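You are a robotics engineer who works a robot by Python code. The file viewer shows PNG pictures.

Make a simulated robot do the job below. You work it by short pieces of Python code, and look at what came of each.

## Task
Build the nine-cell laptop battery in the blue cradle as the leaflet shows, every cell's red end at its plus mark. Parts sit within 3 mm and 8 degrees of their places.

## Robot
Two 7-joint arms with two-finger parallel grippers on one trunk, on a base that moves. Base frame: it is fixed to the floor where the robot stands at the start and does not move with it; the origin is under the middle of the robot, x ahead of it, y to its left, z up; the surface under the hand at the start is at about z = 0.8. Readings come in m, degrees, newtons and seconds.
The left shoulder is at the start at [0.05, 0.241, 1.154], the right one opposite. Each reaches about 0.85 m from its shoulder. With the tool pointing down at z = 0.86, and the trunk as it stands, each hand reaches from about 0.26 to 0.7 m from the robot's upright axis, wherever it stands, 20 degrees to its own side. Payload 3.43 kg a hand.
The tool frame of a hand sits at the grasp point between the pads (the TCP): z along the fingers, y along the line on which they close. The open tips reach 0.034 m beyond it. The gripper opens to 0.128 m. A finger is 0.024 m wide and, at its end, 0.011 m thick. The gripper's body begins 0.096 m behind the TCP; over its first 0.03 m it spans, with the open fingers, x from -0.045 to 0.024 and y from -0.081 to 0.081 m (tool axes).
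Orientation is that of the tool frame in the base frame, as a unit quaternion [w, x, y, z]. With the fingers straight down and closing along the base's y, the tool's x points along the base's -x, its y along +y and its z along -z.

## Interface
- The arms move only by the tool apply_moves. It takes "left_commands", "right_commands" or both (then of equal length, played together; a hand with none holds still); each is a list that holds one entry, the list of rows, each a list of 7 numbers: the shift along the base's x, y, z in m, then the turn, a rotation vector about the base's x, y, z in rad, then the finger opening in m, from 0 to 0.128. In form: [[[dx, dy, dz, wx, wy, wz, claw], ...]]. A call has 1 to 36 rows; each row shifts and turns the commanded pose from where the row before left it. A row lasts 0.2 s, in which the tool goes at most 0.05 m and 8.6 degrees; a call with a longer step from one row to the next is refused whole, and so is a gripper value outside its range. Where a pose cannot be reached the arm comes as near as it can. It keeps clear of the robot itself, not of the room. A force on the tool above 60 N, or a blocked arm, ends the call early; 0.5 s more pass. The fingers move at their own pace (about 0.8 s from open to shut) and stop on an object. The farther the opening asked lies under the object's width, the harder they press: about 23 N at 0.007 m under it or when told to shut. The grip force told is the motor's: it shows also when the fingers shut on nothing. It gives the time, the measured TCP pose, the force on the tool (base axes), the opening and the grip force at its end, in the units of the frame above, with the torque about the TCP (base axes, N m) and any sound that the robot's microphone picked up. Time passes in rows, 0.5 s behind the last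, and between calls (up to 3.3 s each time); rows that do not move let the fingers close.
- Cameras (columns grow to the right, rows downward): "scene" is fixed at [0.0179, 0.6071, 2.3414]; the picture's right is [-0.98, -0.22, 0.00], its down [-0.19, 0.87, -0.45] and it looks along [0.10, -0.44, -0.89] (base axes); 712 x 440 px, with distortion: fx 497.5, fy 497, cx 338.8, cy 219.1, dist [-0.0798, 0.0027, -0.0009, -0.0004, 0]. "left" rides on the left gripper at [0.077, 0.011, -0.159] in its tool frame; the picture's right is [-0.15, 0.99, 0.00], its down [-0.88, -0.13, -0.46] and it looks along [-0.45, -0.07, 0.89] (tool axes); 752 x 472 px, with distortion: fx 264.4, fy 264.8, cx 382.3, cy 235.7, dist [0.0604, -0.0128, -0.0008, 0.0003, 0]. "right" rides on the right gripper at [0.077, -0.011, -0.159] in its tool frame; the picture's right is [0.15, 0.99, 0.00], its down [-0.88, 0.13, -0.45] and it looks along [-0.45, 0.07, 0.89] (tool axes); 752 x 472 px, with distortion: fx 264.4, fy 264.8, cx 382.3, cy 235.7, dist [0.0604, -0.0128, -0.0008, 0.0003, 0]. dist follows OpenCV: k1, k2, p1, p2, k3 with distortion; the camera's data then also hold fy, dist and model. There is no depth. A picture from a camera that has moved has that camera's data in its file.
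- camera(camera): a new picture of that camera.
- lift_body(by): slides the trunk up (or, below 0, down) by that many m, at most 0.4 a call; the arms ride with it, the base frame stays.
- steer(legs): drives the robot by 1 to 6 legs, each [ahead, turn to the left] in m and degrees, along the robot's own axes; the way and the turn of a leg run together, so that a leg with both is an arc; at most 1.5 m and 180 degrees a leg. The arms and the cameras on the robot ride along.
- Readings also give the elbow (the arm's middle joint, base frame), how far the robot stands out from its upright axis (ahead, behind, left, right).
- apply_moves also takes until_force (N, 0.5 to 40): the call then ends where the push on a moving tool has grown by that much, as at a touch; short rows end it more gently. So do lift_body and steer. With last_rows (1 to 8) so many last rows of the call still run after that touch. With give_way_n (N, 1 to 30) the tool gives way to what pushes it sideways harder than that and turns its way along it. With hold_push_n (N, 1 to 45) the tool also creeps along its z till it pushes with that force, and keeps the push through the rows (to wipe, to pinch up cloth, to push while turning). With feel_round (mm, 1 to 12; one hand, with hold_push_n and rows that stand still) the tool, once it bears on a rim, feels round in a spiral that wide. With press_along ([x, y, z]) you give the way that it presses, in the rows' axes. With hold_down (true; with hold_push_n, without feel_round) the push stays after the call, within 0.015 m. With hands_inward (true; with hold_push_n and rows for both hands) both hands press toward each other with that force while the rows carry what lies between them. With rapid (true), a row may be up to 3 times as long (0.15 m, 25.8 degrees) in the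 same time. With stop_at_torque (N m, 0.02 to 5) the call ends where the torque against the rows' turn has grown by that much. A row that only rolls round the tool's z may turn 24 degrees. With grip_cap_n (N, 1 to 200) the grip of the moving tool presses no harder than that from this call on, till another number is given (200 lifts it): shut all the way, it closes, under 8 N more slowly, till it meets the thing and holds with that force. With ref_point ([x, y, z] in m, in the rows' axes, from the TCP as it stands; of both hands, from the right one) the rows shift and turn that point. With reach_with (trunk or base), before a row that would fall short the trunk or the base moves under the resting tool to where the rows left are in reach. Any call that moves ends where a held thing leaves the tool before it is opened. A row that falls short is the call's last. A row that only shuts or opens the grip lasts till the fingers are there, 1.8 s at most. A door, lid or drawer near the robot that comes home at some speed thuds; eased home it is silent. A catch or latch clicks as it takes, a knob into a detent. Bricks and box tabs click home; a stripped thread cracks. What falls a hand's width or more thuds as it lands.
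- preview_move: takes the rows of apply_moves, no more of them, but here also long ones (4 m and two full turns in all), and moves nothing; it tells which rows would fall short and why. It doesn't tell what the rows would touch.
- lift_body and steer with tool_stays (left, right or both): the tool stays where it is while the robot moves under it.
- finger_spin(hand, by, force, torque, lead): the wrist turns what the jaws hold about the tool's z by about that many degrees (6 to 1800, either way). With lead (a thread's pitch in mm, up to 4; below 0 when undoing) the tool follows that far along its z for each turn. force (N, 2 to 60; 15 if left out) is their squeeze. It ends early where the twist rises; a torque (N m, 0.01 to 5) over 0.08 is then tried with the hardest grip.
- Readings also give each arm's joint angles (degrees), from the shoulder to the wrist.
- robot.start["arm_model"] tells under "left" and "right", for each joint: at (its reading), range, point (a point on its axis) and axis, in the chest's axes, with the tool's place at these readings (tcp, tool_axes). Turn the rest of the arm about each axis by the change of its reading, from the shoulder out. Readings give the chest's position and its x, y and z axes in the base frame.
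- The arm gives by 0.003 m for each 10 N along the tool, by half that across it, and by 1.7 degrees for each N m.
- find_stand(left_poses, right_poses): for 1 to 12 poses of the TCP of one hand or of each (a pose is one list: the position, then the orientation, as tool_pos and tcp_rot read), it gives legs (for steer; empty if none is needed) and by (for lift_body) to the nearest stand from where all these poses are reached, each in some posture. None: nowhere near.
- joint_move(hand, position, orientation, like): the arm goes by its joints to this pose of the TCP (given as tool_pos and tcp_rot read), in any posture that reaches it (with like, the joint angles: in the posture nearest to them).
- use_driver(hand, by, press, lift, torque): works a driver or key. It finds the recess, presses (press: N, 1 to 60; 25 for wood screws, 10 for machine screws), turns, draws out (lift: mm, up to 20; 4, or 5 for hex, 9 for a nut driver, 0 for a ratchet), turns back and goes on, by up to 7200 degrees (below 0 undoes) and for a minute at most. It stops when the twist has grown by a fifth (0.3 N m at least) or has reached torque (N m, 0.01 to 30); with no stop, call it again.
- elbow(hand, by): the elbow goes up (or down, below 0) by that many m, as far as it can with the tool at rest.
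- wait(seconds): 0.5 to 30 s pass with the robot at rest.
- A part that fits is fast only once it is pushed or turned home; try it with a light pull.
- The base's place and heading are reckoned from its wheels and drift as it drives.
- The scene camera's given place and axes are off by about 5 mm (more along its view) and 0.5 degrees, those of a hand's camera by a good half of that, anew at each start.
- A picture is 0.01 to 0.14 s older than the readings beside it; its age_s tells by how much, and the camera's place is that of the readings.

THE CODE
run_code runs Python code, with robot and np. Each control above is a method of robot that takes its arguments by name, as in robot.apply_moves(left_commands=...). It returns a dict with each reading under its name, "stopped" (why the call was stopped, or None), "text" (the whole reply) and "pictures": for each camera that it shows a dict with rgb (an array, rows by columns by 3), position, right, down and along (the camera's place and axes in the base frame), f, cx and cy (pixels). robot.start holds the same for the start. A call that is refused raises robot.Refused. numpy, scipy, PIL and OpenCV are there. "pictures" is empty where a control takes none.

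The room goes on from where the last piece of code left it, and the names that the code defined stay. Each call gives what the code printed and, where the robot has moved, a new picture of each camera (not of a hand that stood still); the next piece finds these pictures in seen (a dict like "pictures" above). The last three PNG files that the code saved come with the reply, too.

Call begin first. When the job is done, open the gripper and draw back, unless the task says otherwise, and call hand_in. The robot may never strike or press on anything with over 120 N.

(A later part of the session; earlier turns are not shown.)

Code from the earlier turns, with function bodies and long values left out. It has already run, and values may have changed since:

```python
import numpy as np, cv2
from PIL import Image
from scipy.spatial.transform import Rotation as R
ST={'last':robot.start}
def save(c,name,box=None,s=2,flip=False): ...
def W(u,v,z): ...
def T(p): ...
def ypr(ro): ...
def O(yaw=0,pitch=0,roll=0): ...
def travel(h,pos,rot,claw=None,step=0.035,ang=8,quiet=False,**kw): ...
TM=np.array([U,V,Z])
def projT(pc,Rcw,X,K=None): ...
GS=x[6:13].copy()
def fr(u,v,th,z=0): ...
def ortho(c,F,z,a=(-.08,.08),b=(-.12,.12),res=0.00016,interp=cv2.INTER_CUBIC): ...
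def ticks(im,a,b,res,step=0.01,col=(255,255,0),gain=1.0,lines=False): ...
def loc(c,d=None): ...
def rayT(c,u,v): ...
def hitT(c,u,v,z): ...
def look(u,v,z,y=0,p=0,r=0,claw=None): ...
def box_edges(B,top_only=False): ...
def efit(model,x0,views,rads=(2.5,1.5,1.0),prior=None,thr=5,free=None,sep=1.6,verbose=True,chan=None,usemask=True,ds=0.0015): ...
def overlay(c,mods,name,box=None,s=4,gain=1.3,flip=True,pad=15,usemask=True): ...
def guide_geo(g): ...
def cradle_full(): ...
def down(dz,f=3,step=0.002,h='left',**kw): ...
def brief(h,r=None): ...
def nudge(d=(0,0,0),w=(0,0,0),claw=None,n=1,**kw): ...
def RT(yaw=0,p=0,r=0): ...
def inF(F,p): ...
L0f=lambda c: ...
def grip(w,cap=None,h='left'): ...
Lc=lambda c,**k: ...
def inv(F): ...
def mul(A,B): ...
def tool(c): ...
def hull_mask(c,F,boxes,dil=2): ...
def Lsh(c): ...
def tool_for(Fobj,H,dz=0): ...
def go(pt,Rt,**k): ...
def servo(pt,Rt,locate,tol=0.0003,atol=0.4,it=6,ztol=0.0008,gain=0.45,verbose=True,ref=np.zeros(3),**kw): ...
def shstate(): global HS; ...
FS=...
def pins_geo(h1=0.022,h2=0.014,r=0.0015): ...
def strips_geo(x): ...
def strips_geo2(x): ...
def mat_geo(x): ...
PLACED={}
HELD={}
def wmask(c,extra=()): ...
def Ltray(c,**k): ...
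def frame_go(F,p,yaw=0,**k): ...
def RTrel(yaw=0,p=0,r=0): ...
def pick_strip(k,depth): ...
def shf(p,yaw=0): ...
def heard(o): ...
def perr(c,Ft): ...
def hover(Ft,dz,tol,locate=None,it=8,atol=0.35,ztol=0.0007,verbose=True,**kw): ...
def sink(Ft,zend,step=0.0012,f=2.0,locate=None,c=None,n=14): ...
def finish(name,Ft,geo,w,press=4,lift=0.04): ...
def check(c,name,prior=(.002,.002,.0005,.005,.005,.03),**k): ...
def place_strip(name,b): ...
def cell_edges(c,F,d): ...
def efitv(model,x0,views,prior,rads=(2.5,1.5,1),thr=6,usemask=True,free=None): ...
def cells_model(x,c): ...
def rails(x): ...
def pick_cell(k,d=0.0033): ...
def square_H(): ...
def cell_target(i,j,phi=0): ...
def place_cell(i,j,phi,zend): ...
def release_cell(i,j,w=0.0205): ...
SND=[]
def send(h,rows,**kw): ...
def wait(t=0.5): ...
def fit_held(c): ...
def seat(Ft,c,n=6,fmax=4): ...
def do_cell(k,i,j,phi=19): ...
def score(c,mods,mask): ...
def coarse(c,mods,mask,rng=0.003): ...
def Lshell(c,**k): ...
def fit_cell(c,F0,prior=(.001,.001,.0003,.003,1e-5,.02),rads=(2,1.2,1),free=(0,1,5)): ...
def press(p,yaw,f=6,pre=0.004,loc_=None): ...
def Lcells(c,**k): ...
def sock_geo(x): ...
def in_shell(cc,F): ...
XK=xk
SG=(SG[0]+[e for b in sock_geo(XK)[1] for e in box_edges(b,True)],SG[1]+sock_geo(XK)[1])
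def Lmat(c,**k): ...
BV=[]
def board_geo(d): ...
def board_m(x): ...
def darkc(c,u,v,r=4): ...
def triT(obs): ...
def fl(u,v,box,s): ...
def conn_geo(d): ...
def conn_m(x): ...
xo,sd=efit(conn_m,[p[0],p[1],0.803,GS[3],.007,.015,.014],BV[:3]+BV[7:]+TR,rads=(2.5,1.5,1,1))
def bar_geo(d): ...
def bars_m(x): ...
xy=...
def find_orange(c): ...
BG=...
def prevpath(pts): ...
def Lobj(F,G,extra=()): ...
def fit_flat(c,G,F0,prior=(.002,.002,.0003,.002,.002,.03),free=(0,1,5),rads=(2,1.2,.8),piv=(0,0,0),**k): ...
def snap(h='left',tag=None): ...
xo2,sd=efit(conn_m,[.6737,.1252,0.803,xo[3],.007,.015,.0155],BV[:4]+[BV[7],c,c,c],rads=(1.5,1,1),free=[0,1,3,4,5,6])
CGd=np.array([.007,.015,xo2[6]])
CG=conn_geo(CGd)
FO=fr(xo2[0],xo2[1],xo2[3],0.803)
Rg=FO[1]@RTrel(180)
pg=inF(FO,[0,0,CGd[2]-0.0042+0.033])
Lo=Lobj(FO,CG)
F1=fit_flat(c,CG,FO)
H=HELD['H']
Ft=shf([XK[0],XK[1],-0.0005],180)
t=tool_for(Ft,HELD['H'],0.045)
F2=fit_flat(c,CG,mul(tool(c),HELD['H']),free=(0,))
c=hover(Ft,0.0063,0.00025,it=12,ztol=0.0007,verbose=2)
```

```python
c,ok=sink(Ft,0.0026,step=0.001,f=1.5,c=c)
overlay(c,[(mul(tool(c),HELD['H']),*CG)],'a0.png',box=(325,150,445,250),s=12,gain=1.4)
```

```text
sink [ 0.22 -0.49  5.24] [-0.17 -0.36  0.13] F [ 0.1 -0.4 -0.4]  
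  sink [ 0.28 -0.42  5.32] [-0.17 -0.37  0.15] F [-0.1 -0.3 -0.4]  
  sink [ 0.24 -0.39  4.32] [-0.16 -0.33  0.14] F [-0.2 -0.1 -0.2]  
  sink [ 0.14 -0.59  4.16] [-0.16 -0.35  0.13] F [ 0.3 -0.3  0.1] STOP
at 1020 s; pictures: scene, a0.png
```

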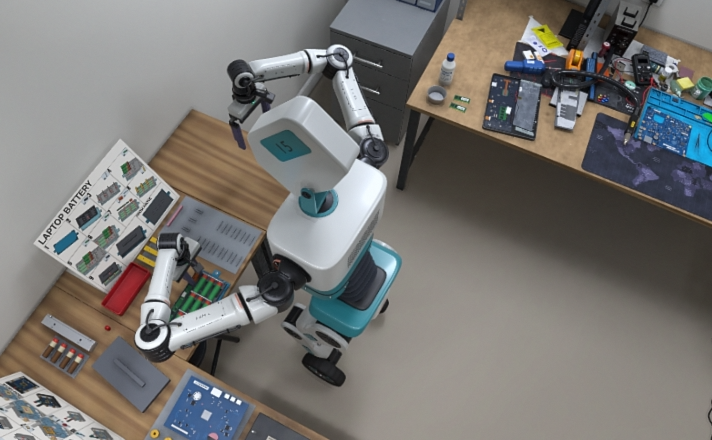

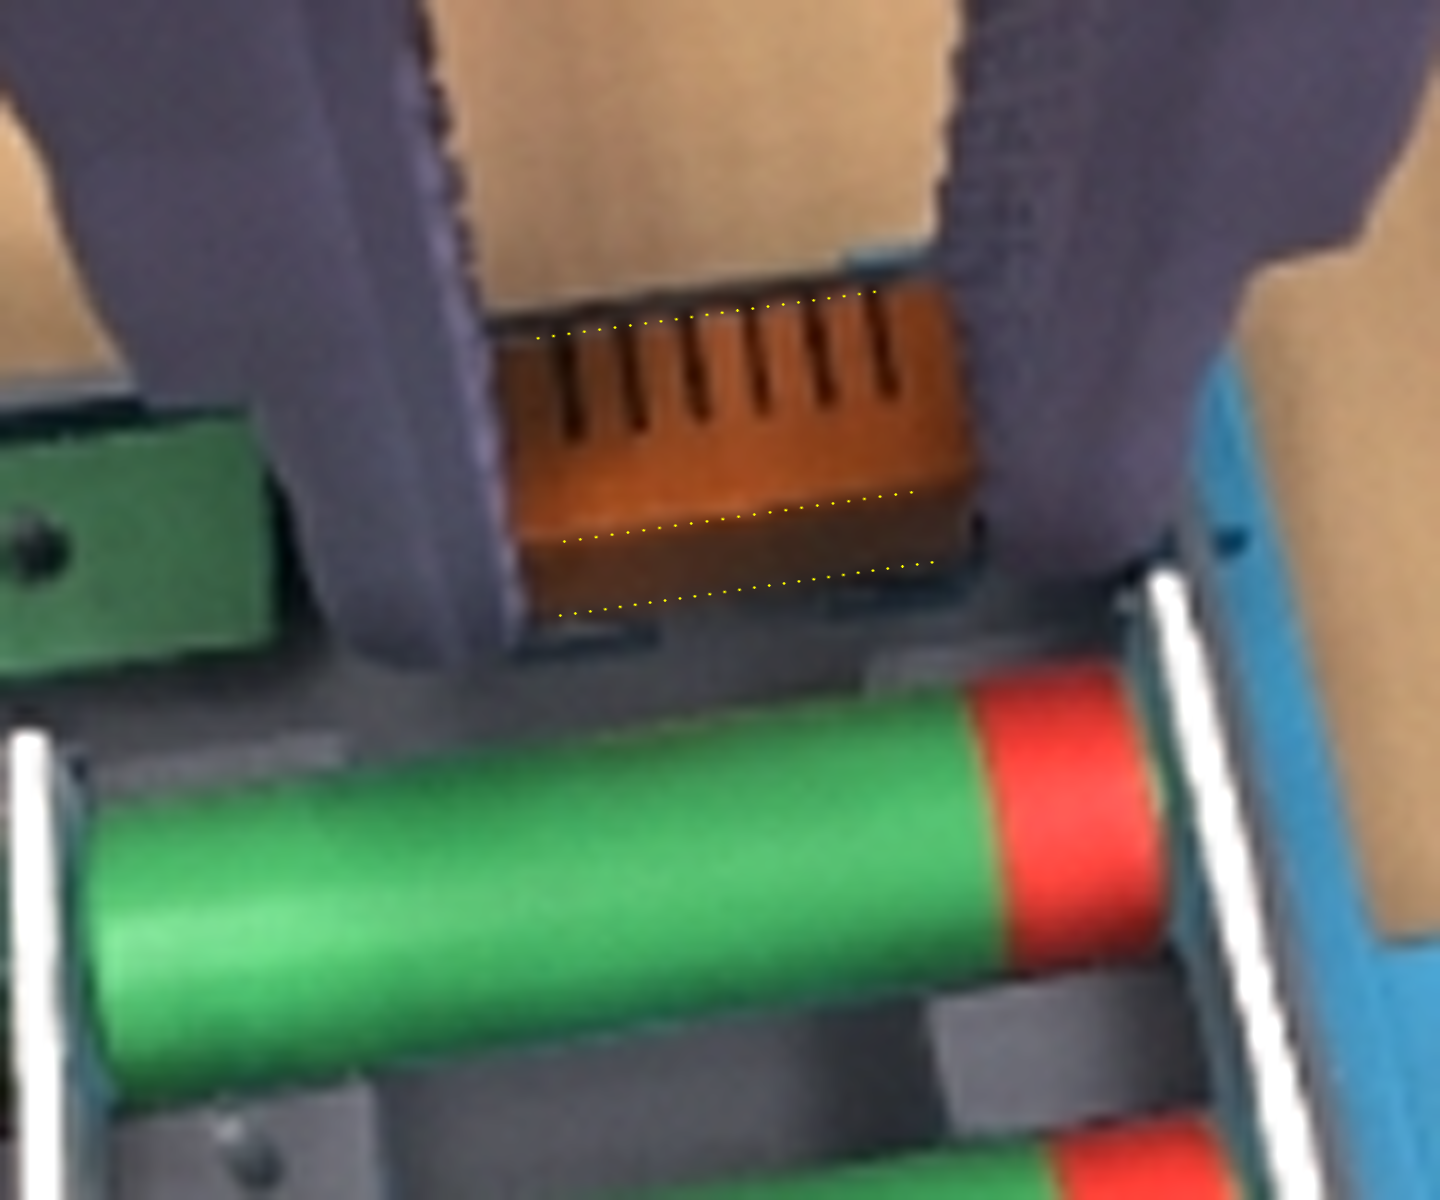

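```python
nudge([0,0.0005,0.0003]); c=Lshell(loc(snap())); print((perr(c,Ft)[0]*1e3).round(2),T(ST['last']['left_mean force']).round(1))
c,ok=sink(Ft,0.0022,step=0.001,f=1.8,c=c)
```

```text
[-0.09  0.05  4.1 ] [0.3 0.  0.2]
  sink [0.26 0.09 3.17] [-0.15 -0.42  0.14] F [ 0.4 -0.1  0.5]  
  sink [ 0.21 -0.23  2.36] [-0.15 -0.51  0.14] F [2.3 0.2 0.7]
at 1023 s; pictures: scene
```

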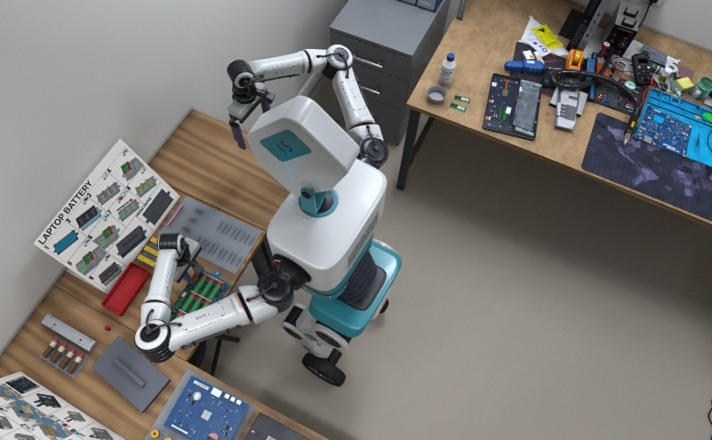

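```python
nudge([0.0005,0,0]); grip(0.0335); HELD.clear(); PLACED['conn']=(Ft,*CG)
nudge([0,0,0.012],n=4,until_force=4); nudge([0,0,0.015],n=2)
c=Lshell(loc(snap())); F2=fit_flat(c,CG,Ft)
overlay(c,[(Ft,*CG)],'a0.png',s=12,gain=1.4,pad=25)
if not SND: c=press([XK[0],XK[1],0.0133],0,f=6,pre=0.004)
print(SND)
c1=Lshell(look(.60,.36,.885,0,claw=0.128)); fit_flat(c1,CG,Ft); fit_flat(c1,BG,PLACED['board'][0])
overlay(c1,[(Ft,*CG),PLACED['board'],(FS,*pins_geo(0.021,0.013,0.0012))],'a1.png',s=8,pad=40,gain=1.2)
```

```text
l t 1024.6 uvz [559.8 289.8 855.8] err [ 2.1 -1.  -1.2] ypr [-0.3 -0.   0. ] F [-0.1  1.1  2.6] w 0.0333 gf 0.2  
  fit d [-0.56  0.7   0.  ] [ 0.    0.   -0.11] sd [0.05 0.07 0.  ] [0.   0.   0.36]
 servo 2 [0.5  0.14 0.14] [0.22 0.13 0.31] True
   ** 1032.0 ['heard: snap']
l t 1032.0 uvz [560.1 288.  860.6] err [ 1.7 -2.9  0. ] ypr [-1. -0.  0.] F [ 0.  -0.2 -0.3] w 0.0 gf 11.8 stopped in row 8 (left hand): the force on the tool changed by as much as was asked ['heard: snap']
 tip at [ 53.29 -78.7   14.84] [-0.2 -0.1 -0.1]
[(1032.0, ['heard: snap'])]
l t 1034.4 uvz [602.5 355.7 885.1] err [ 2.5 -4.3  0.1] ypr [ 0.1  0.4 -0.3] F [-0.6  0.7 -0.5] w 0.128 gf 1.6  
  fit d [-0.4   0.82  0.  ] [0.   0.   0.58] sd [0.06 0.09 0.  ] [0.   0.   0.31]
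  fit d [0.12 0.43 0.  ] [ 0.    0.   -0.42] sd [0.03 0.05 0.  ] [0.   0.   0.04]
at 1035 s; pictures: scene, left, a0.png, a1.png
```

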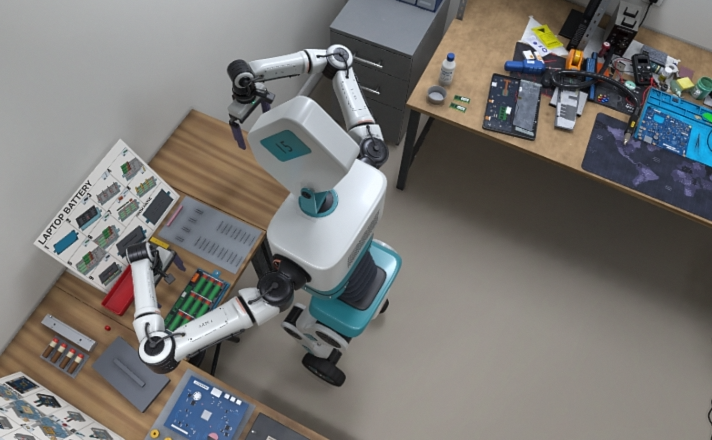

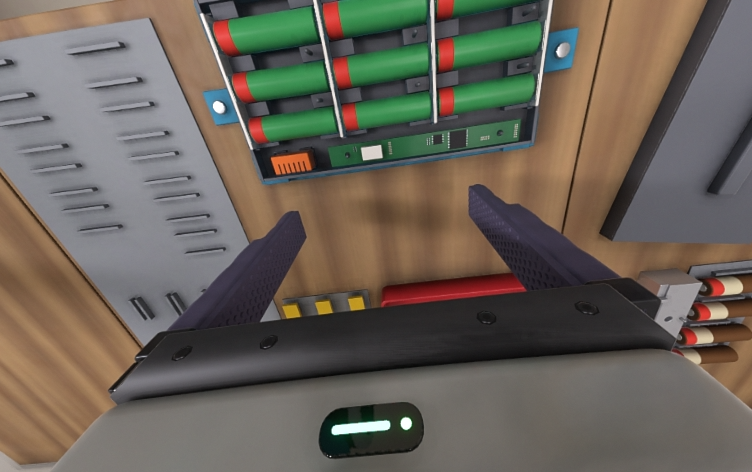

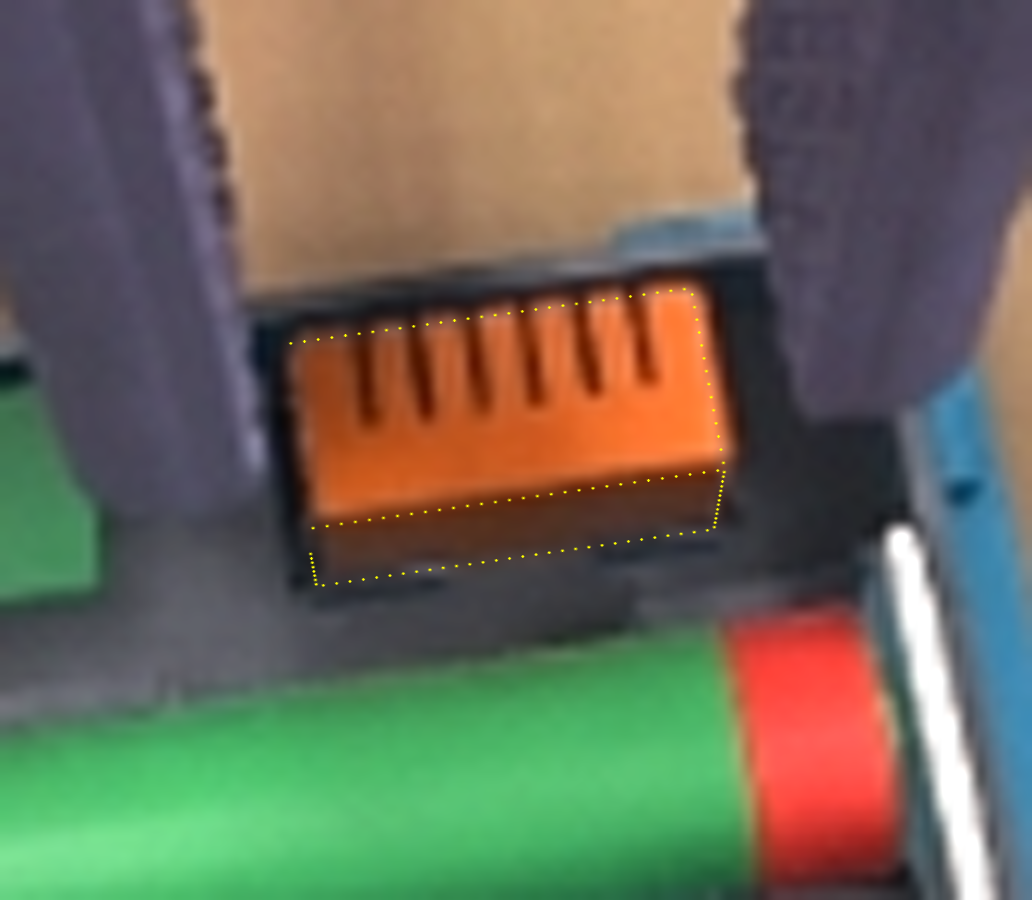

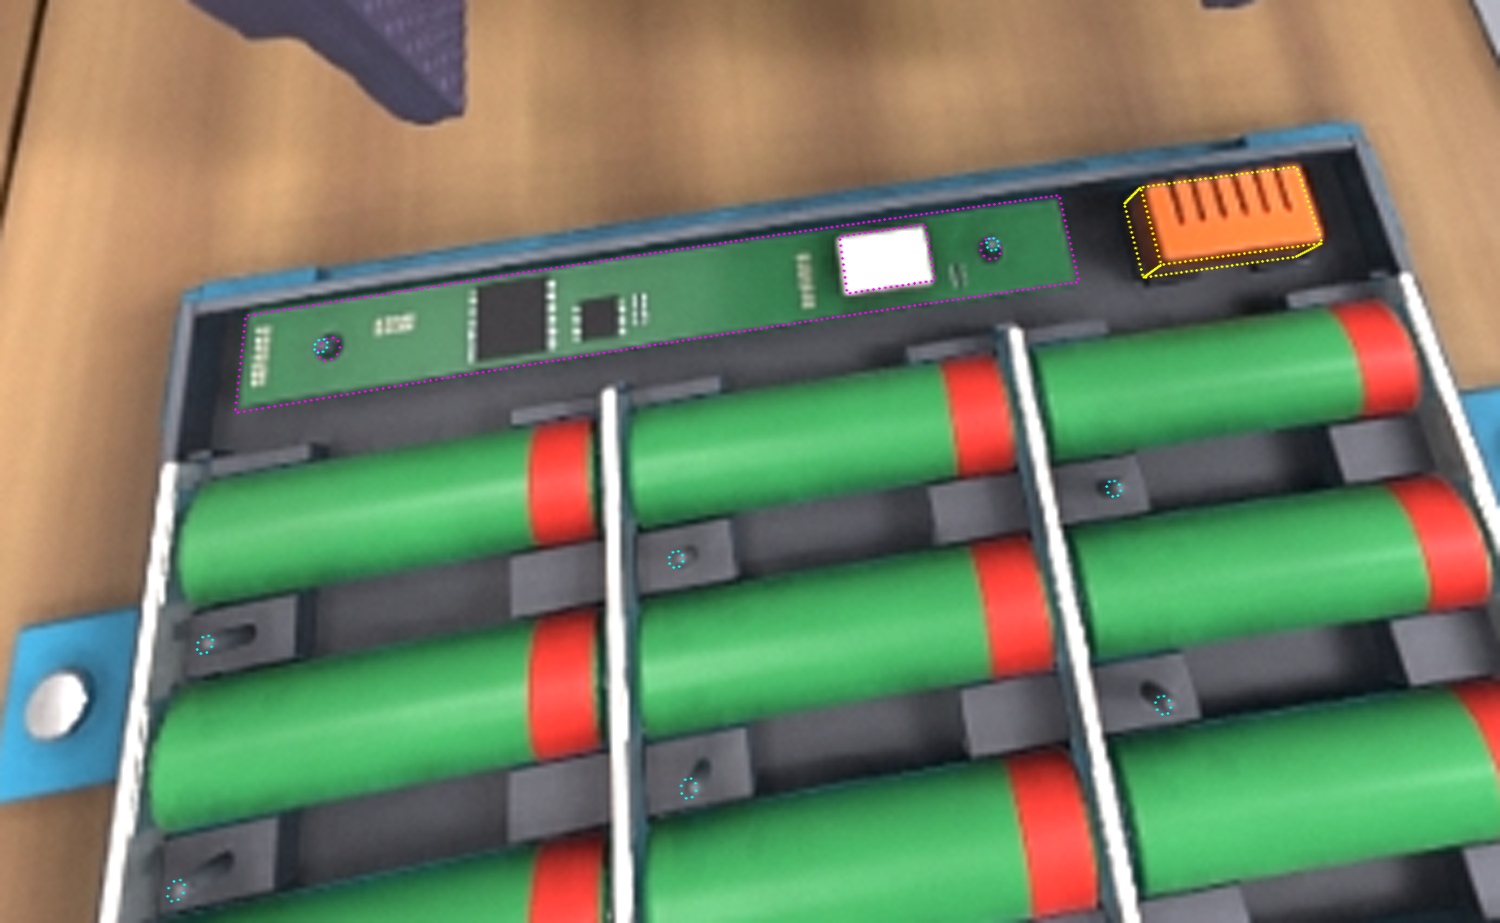

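```python
PV=[c1]
for a_ in [(.53,.31,.88,0,0,0),(.55,.30,.88,90,0,0),(.51,.30,.88,180,0,0),(.50,.42,.88,180,0,0),(.52,.44,.88,90,0,0),(.50,.42,.88,0,0,0)]:
    PV.append(Lshell(look(*a_)))
for cc in PV: cc['keep']=1
def cm(x):
    F=shf([x[0],x[1],-0.0005],np.degrees(x[2])); B=(-x[3],x[3],-x[4],x[4],0,x[5]); return F,box_edges(B,True),[B]
x,sd=efit(cm,[XK[0],XK[1],0,.007,.015,.0145],PV,rads=(1.5,1,1)); print((x*1e3).round(2))
fit_flat(PV,BG,PLACED['board'][0],free=(0,1,2,3,5),prior=(.002,.002,.002,.02,.02,.02))
a=(-.025,.025);b=(-.06,.11)
ims=[]
for z in(0.0087,0.019,0.021):
    im=np.median([ortho(cc,FS,z,a,b,0.000115) for cc in PV],0).astype(np.uint8); im=ticks(im,a,b,0.000115,gain=1.8)
    for j in(-1,0,1):
        for s_ in(-1,1): cv2.circle(im,(int(round((b[1]-j*GS[5]-GS[6])/0.000115)),int(round((a[1]-s_*GS[4]/2)/0.000115))),17,(0,255,255),1)
    ims.append(im)
Image.fromarray(np.vstack(ims)).save('a0.png')
```

```text
l t 1035.9 uvz [531.1 309.3 881.2] err [ 1.1 -0.7  1.2] ypr [ 0.   0.5 -0.2] F [-0.3 -0.8 -0.5] w 0.128 gf 0.1  
l t 1039.1 uvz [552.3 298.2 880.5] err [ 2.3 -1.8  0.5] ypr [90.2  0.3  0. ] F [-0.2 -0.1  0.5] w 0.128 gf 0.0  
l t 1042.5 uvz [510.6 298.4 878.3] err [ 0.6 -1.6 -1.7] ypr [179.9   0.1  -0.1] F [ 0.1  0.  -0.8] w 0.128 gf 0.0  
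l t 1044.2 uvz [500.6 418.8 878.7] err [ 0.6 -1.2 -1.3] ypr [179.7  -0.    0. ] F [ 0.4  0.3 -0.3] w 0.128 gf 0.0  
l t 1047.4 uvz [521.4 438.4 880.3] err [ 1.4 -1.6  0.3] ypr [90.   0.3  0. ] F [ 0.1 -0.5  0.4] w 0.128 gf 0.1  
l t 1050.7 uvz [501.  418.5 880.6] err [ 1.  -1.5  0.6] ypr [-0.1  0.5 -0.2] F [ 0.7  0.1 -0.1] w 0.128 gf 0.0  
n 250 med px 0.1
[ 54.23 -79.72   4.2    6.7   14.72  15.83]
  fit d [ 0.19  0.29 -0.29] [-0.33  0.   -0.52] sd [0.01 0.03 0.04] [0.04 0.   0.02]
at 1051 s; pictures: scene, left, a0.png
```

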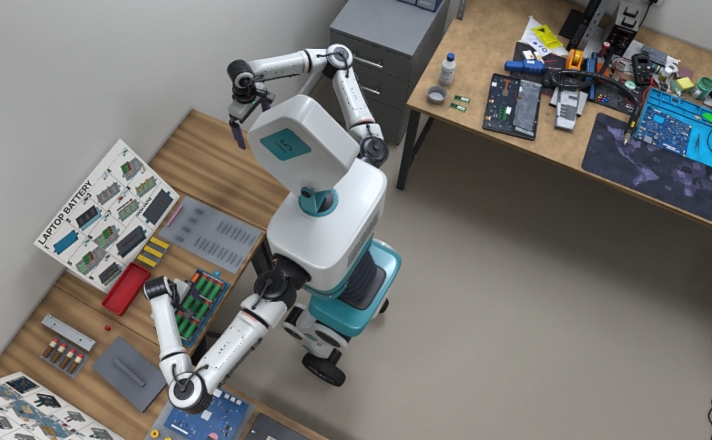

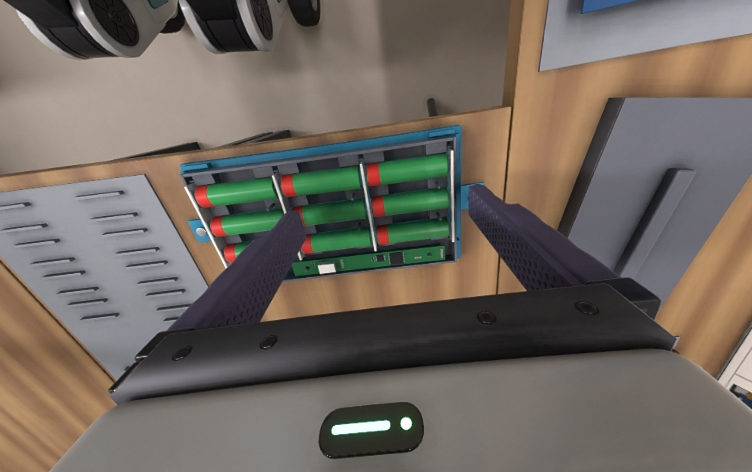

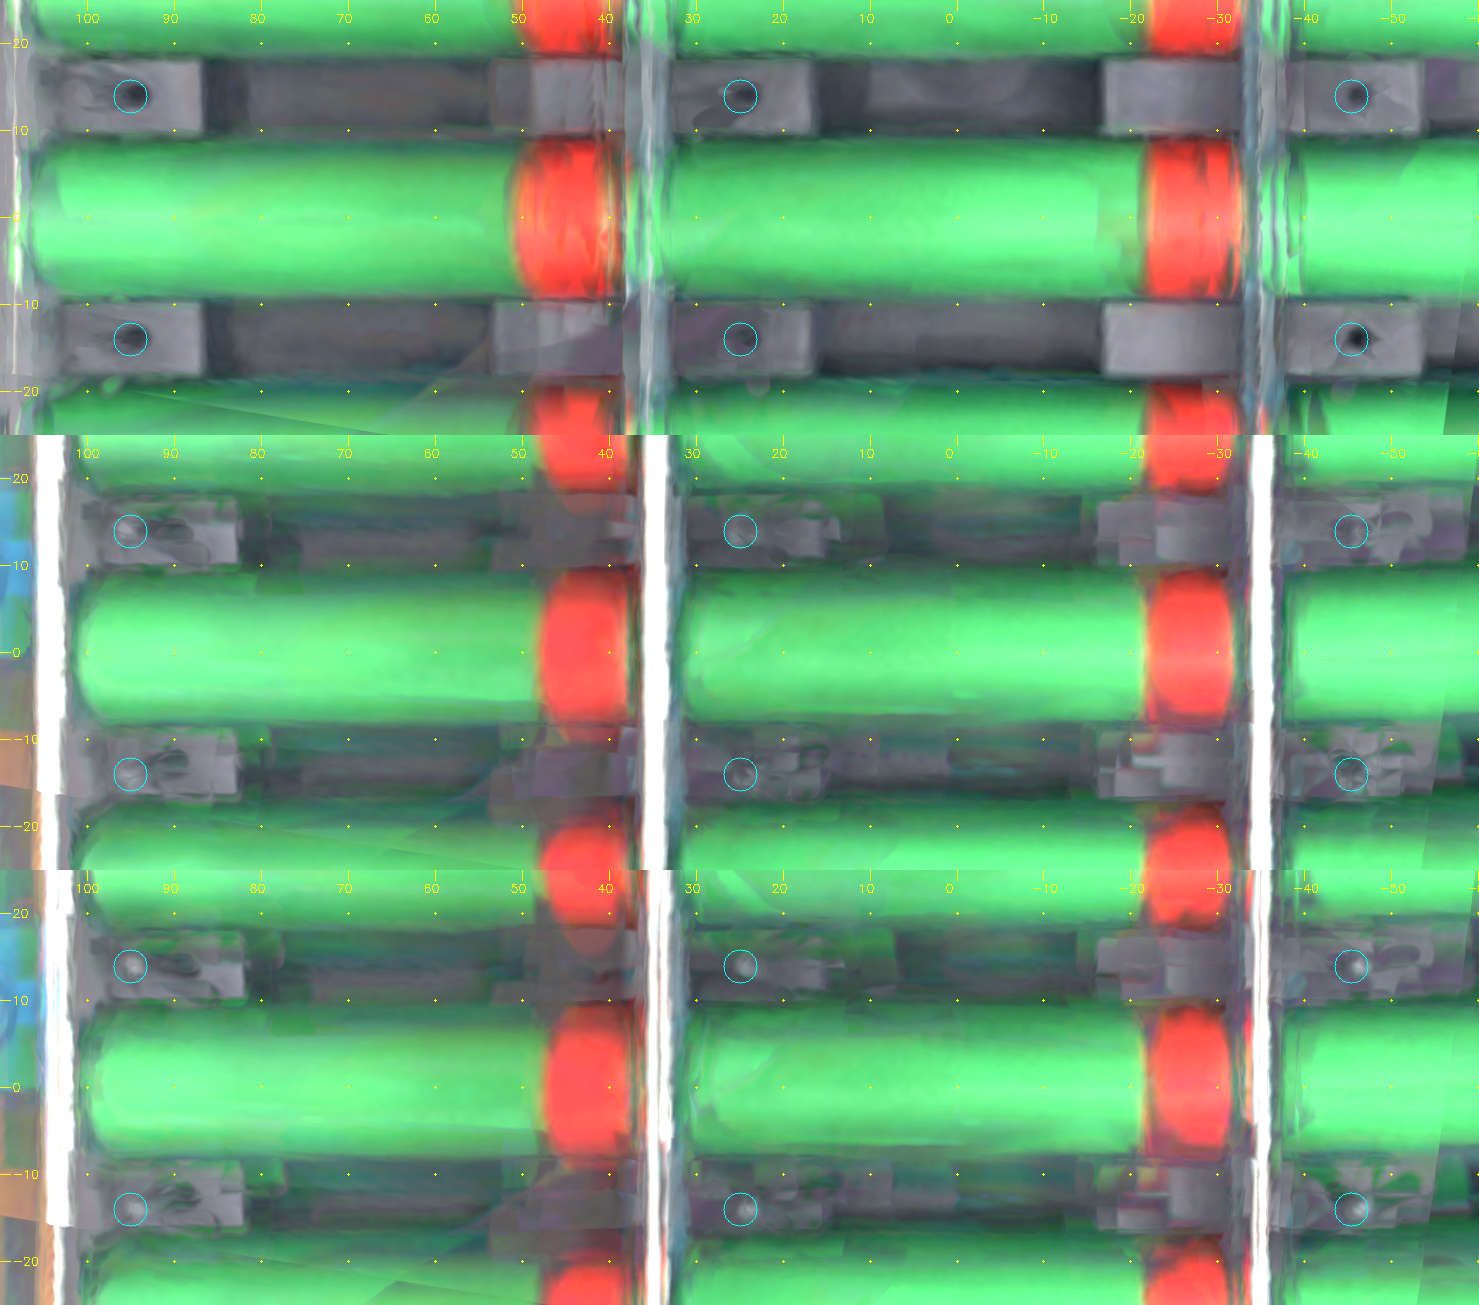

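```python
travel('left',W(0.52,0.40,0.92),O(0),claw=0.04)
c=look(0.70,0.29,0.90,0,claw=0.04); c['keep']=1
save(c,'a.png',s=2,flip=True)
sc=robot.camera(camera='scene')['pictures']['scene']; Image.fromarray(sc['rgb']).resize((1424,880),Image.LANCZOS).save('b.png')
```

```text
l t 1052.6 uvz [520.8 398.1 920.5] err [ 0.8 -1.9  0.5] ypr [ 0.   0.6 -0.2] F [-0.5 -0.6  0.2] w 0.0993 gf 0.1  
l t 1054.9 uvz [700.3 286.9 898.8] err [ 0.3 -3.1 -1.2] ypr [-0.2 -0.   0.2] F [-0.3 -0.1 -0.3] w 0.04 gf 0.1
at 1055 s; pictures: scene, left, a.png, b.png
```

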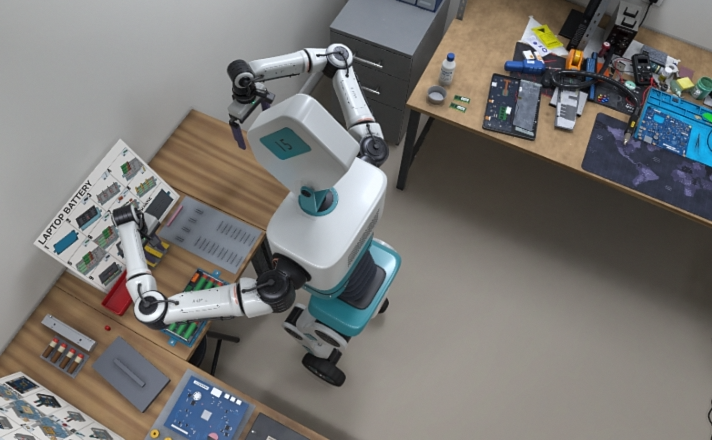

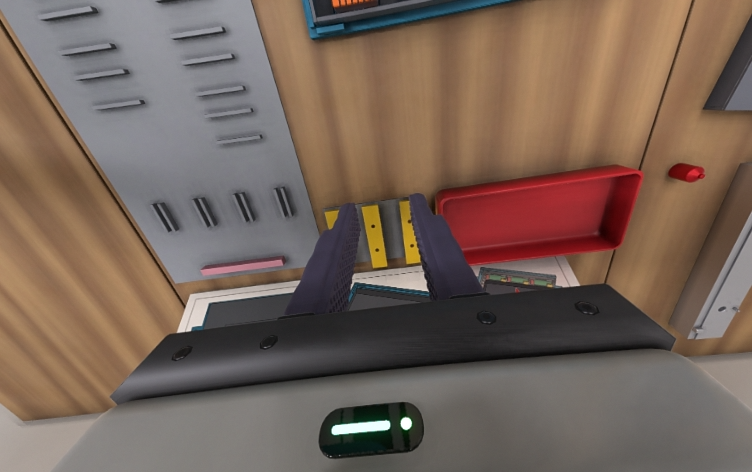

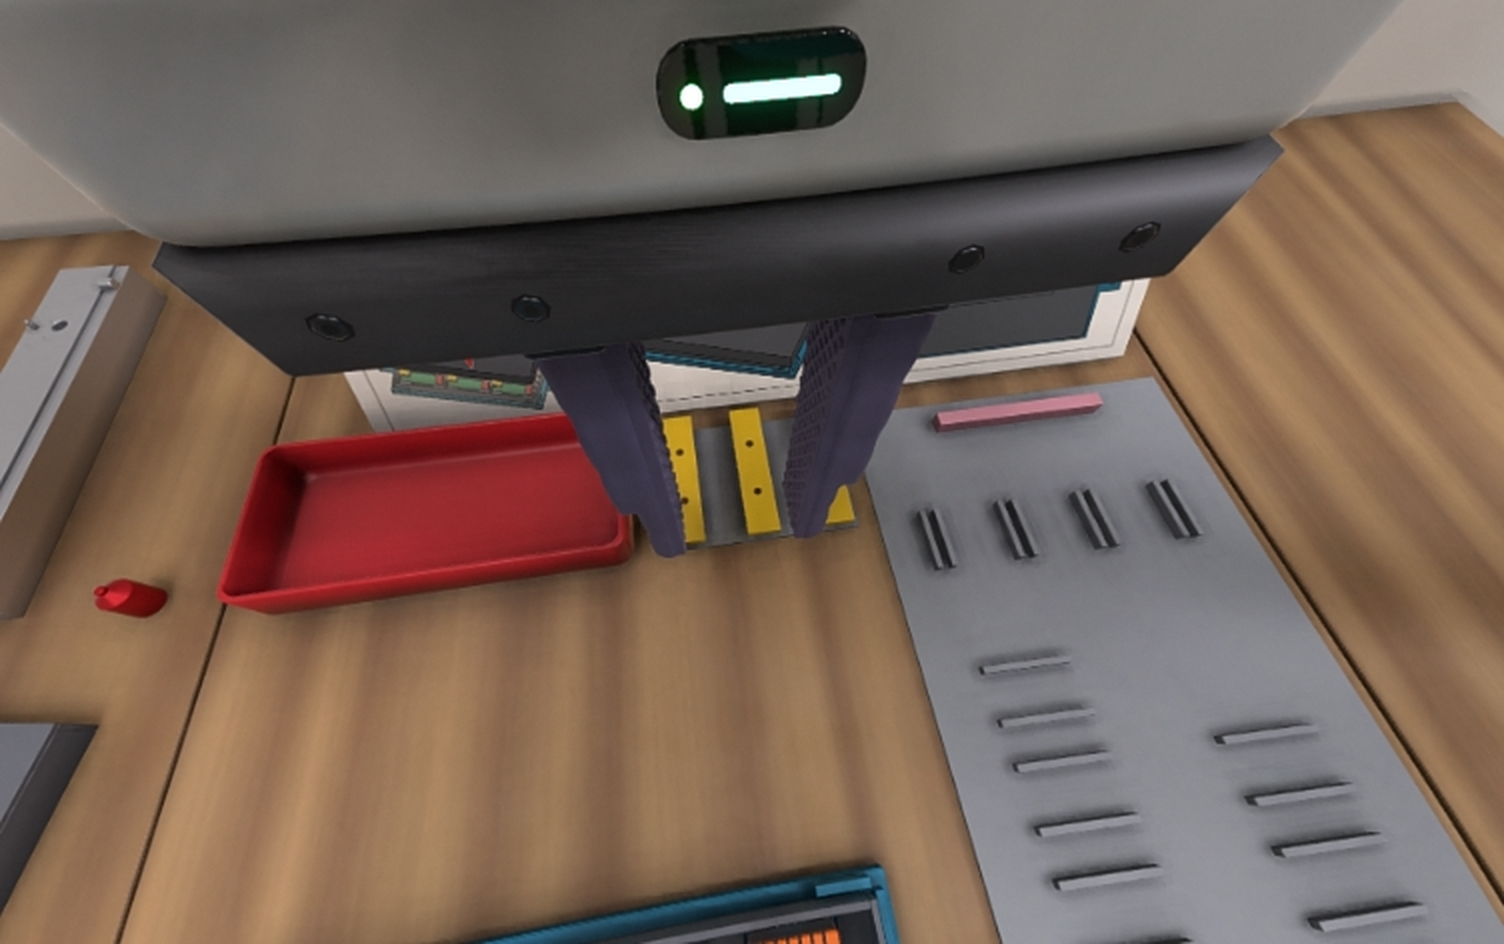

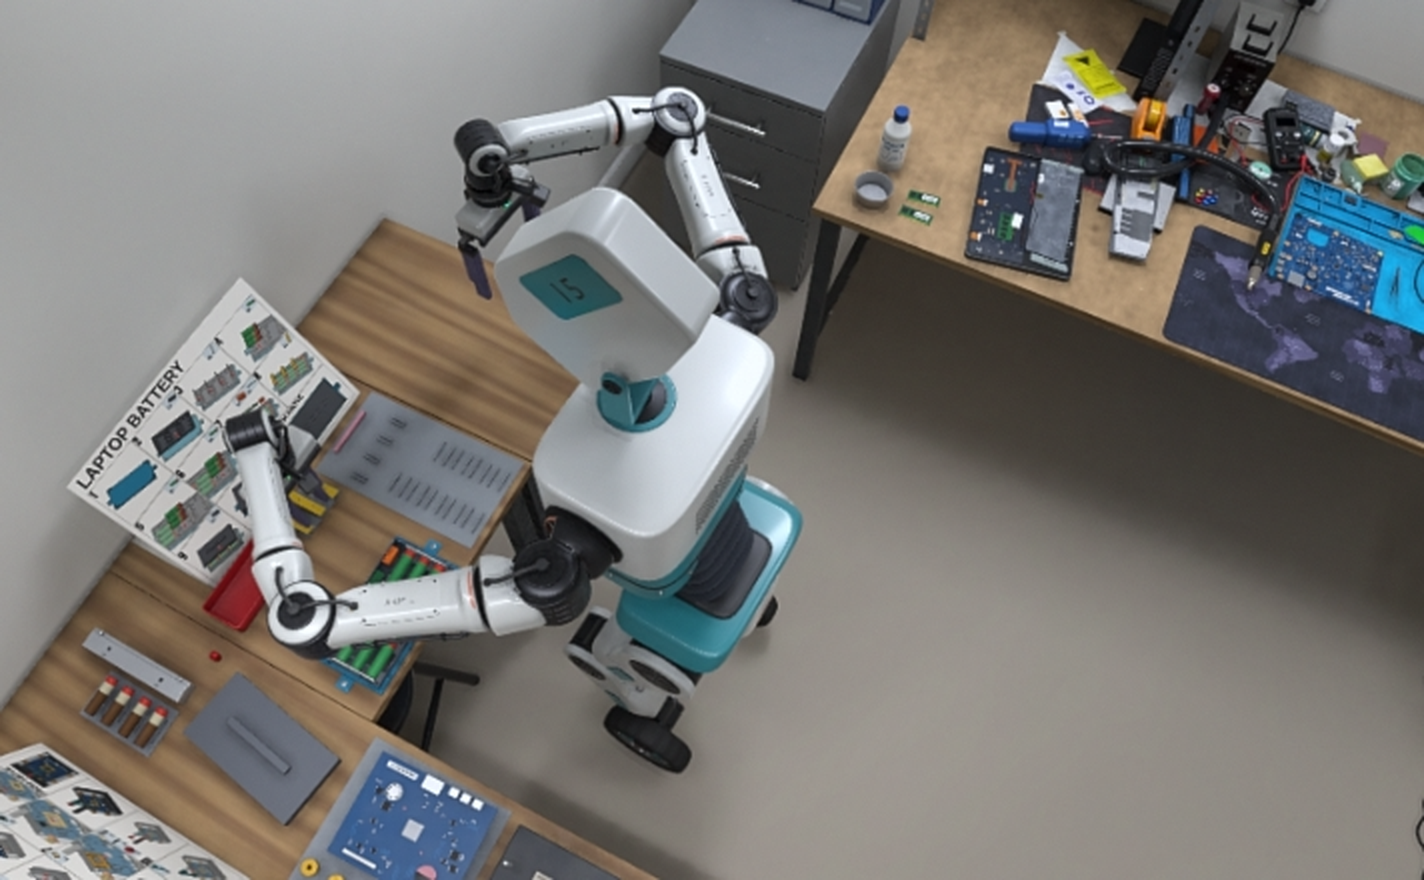

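```python
c1=look(0.735,0.272,0.868,0,claw=0.128); c1['keep']=1
save(c1,'a.png',box=(270,130,490,300),s=6,flip=True)
```

```text
l t 1056.7 uvz [735.5 269.5 867.3] err [ 0.5 -2.5 -0.7] ypr [-0.1  0.4 -0.2] F [ 0.3 -0.2  0.4] w 0.1277 gf 0.0  
(yaw=0, pitch=0, roll=0)
at 1057 s; pictures: scene, left, a.png
```

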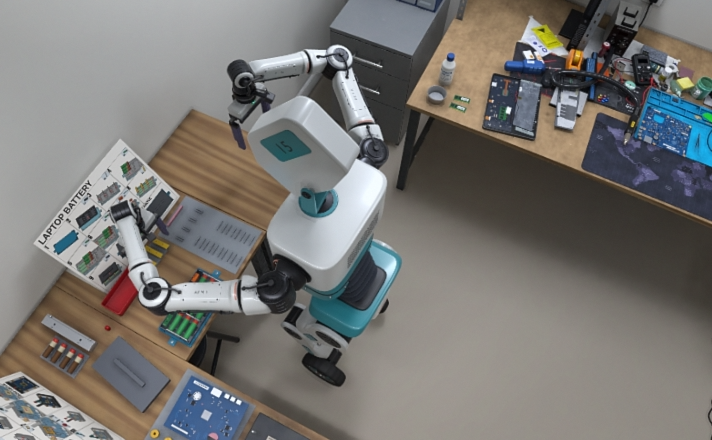

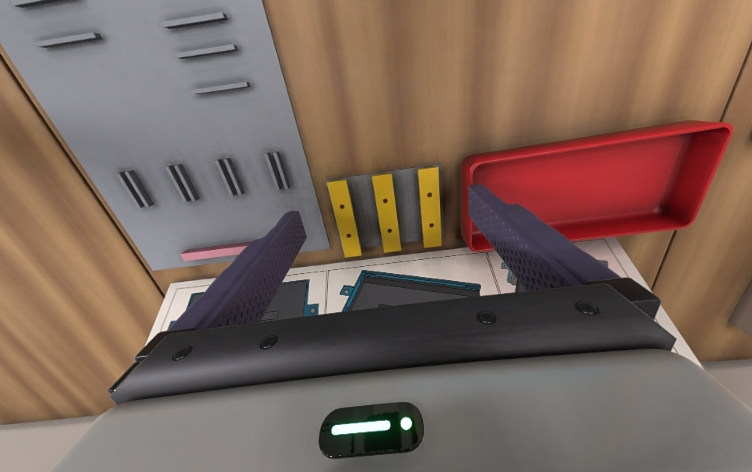

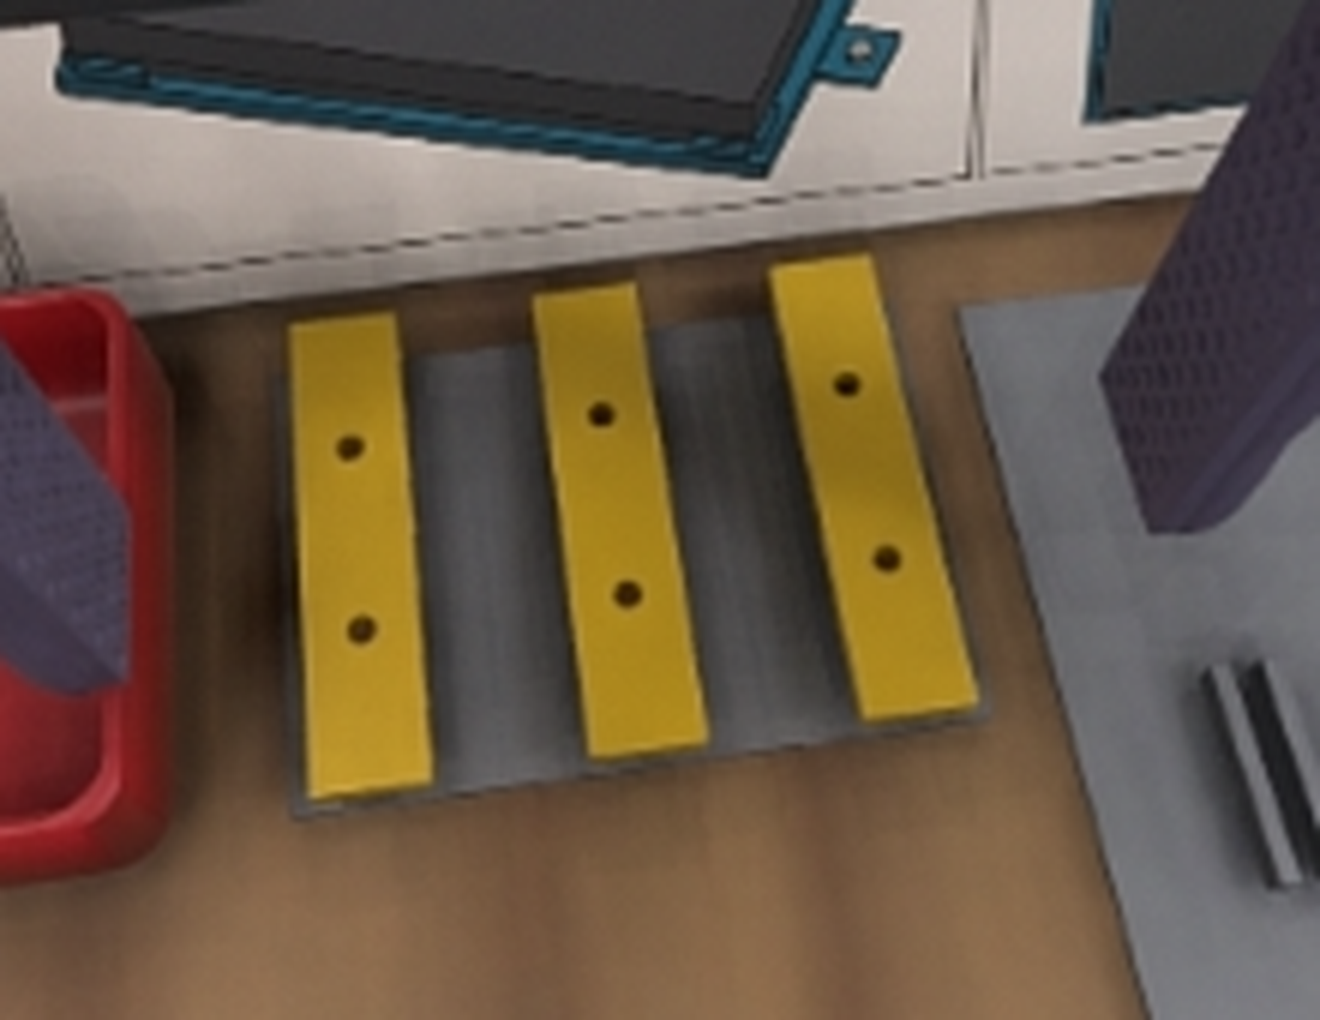

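```python
travel('left',W(0.70,0.27,0.89),O(0),claw=0.128)
print(prevpath([(np.array([0.72,0.27,0.86]),RTrel(0,40,0))]))
print(prevpath([(np.array([0.70,0.20,0.89]),RTrel(60,0,0)),(np.array([0.72,0.25,0.865]),RTrel(70,40,0))]))
```

```text
l t 1057.9 uvz [698.5 271.2 889.5] err [-1.5  1.2 -0.5] ypr [-0.1  0.5 -0.3] F [ 0.6  0.2 -0.3] w 0.1277 gf 0.0  
2 every row is in reach
None
7 every row is in reach
None
at 1058 s; pictures: scene, left
```

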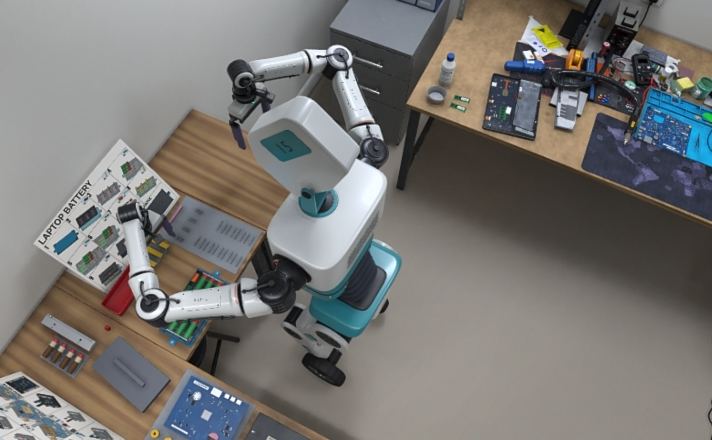

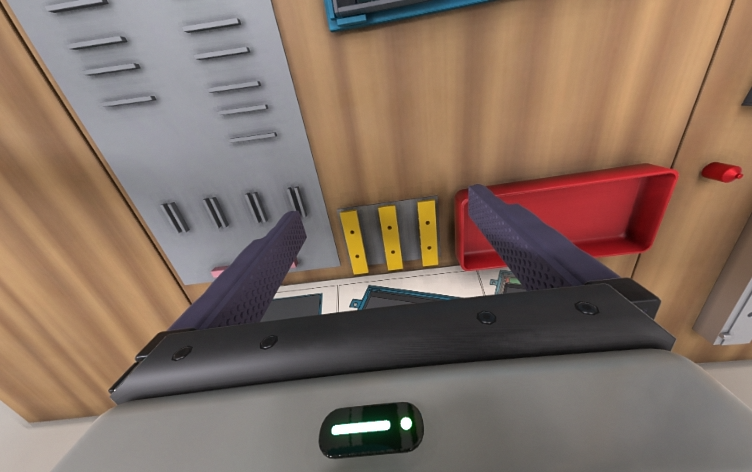

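```python
c2=look(0.725,0.262,0.872,0,40,claw=0.10); c2['keep']=1
p=projT(c2['pc'],c2['Rw'],np.array([[0.735,0.272,0.81]]))[0].astype(int)
save(c2,'a.png',box=(p[0]-80,p[1]-55,p[0]+80,p[1]+55),s=8,flip=True)
```

```text
l t 1059.3 uvz [724.8 260.7 871.9] err [-0.2 -1.3 -0.1] ypr [ 0.3 40.5 -0.1] F [-0.   0.5  0.2] w 0.0997 gf 0.0
at 1060 s; pictures: scene, left, a.png
```

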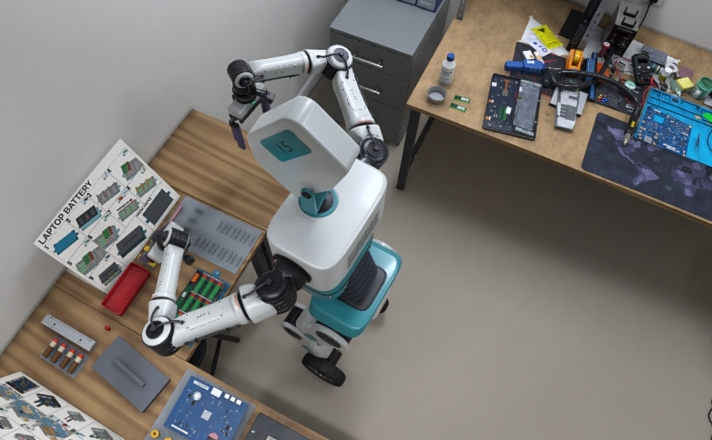

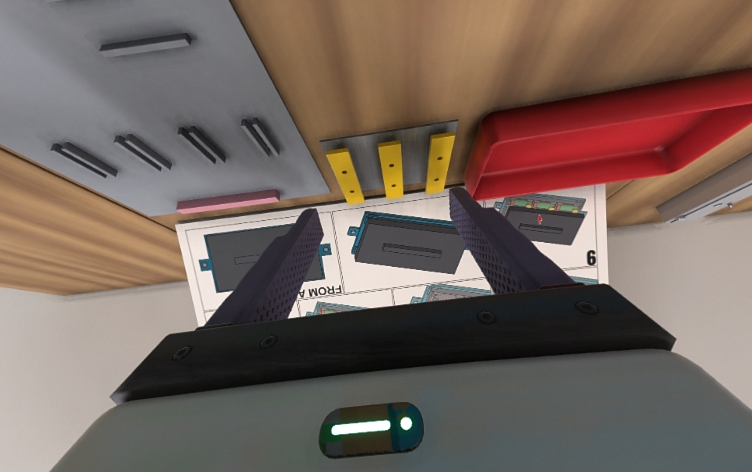

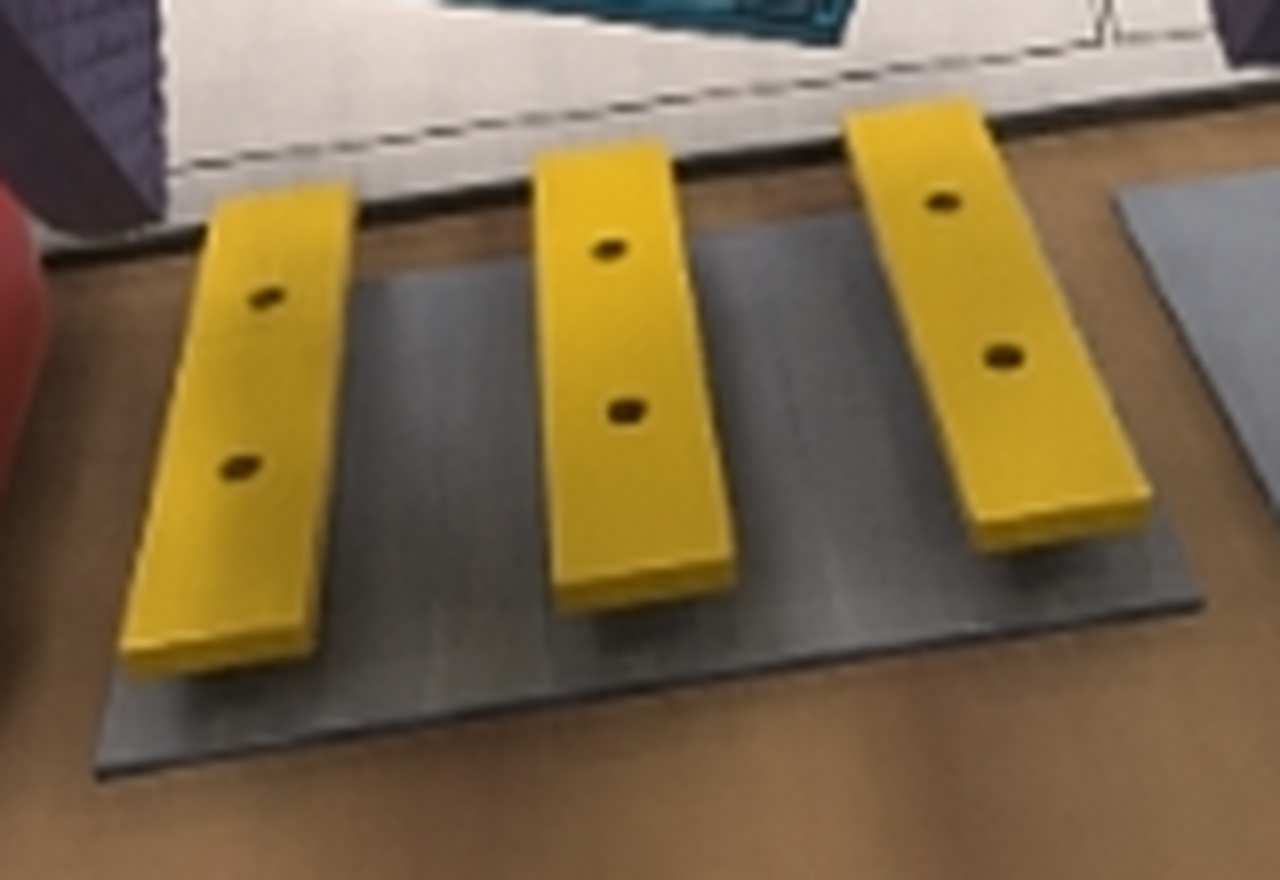

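```python
for cc in(c,c1,c2):
    Lmat(cc)
# thickness by hand
bx=(p[0]-80,p[1]-55,p[0]+80,p[1]+55)
def unflip(x,y): return bx[2]-0.5-x/8, bx[3]-0.5-y/8
top=hitT(c2,*unflip(645,572),0.816); r=rayT(c2,*unflip(645,602)); bot=c2['pc']+r*(top[0]-c2['pc'][0])/r[0]; print(top,bot)
x0=xy.copy(); x0[4]=0.0035
xy2,sd=efit(bars_m,x0,[c,c1,c2]+BV[3:7],rads=(2,1.2,0.8),prior=[.002,1e-5,.001,.001,.001,.001,.001]+[.002,.002,.03]*3)
print((xy2*1e3).round(2)); print((sd*1e3).round(2))
overlay(c2,[bars_m(xy2)],'a.png',s=8); overlay(c1,[bars_m(xy2)],'b.png',s=8);
```

```text
[0.70828287 0.27143222 0.816     ] [0.70828287 0.27177242 0.81284264]
n 3827 med px 0.188
[814.61  -0.    35.93   8.06  -0.12  14.06   1.91 746.36 234.72 -13.85 746.74 271.57 -13.1  747.3  308.54 -13.18]
[0.05 0.01 0.03 0.01 0.06 0.04 0.03 0.05 0.01 0.55 0.04 0.01 0.5  0.04 0.01 0.61]
at 1060 s; pictures: a.png, b.png
```

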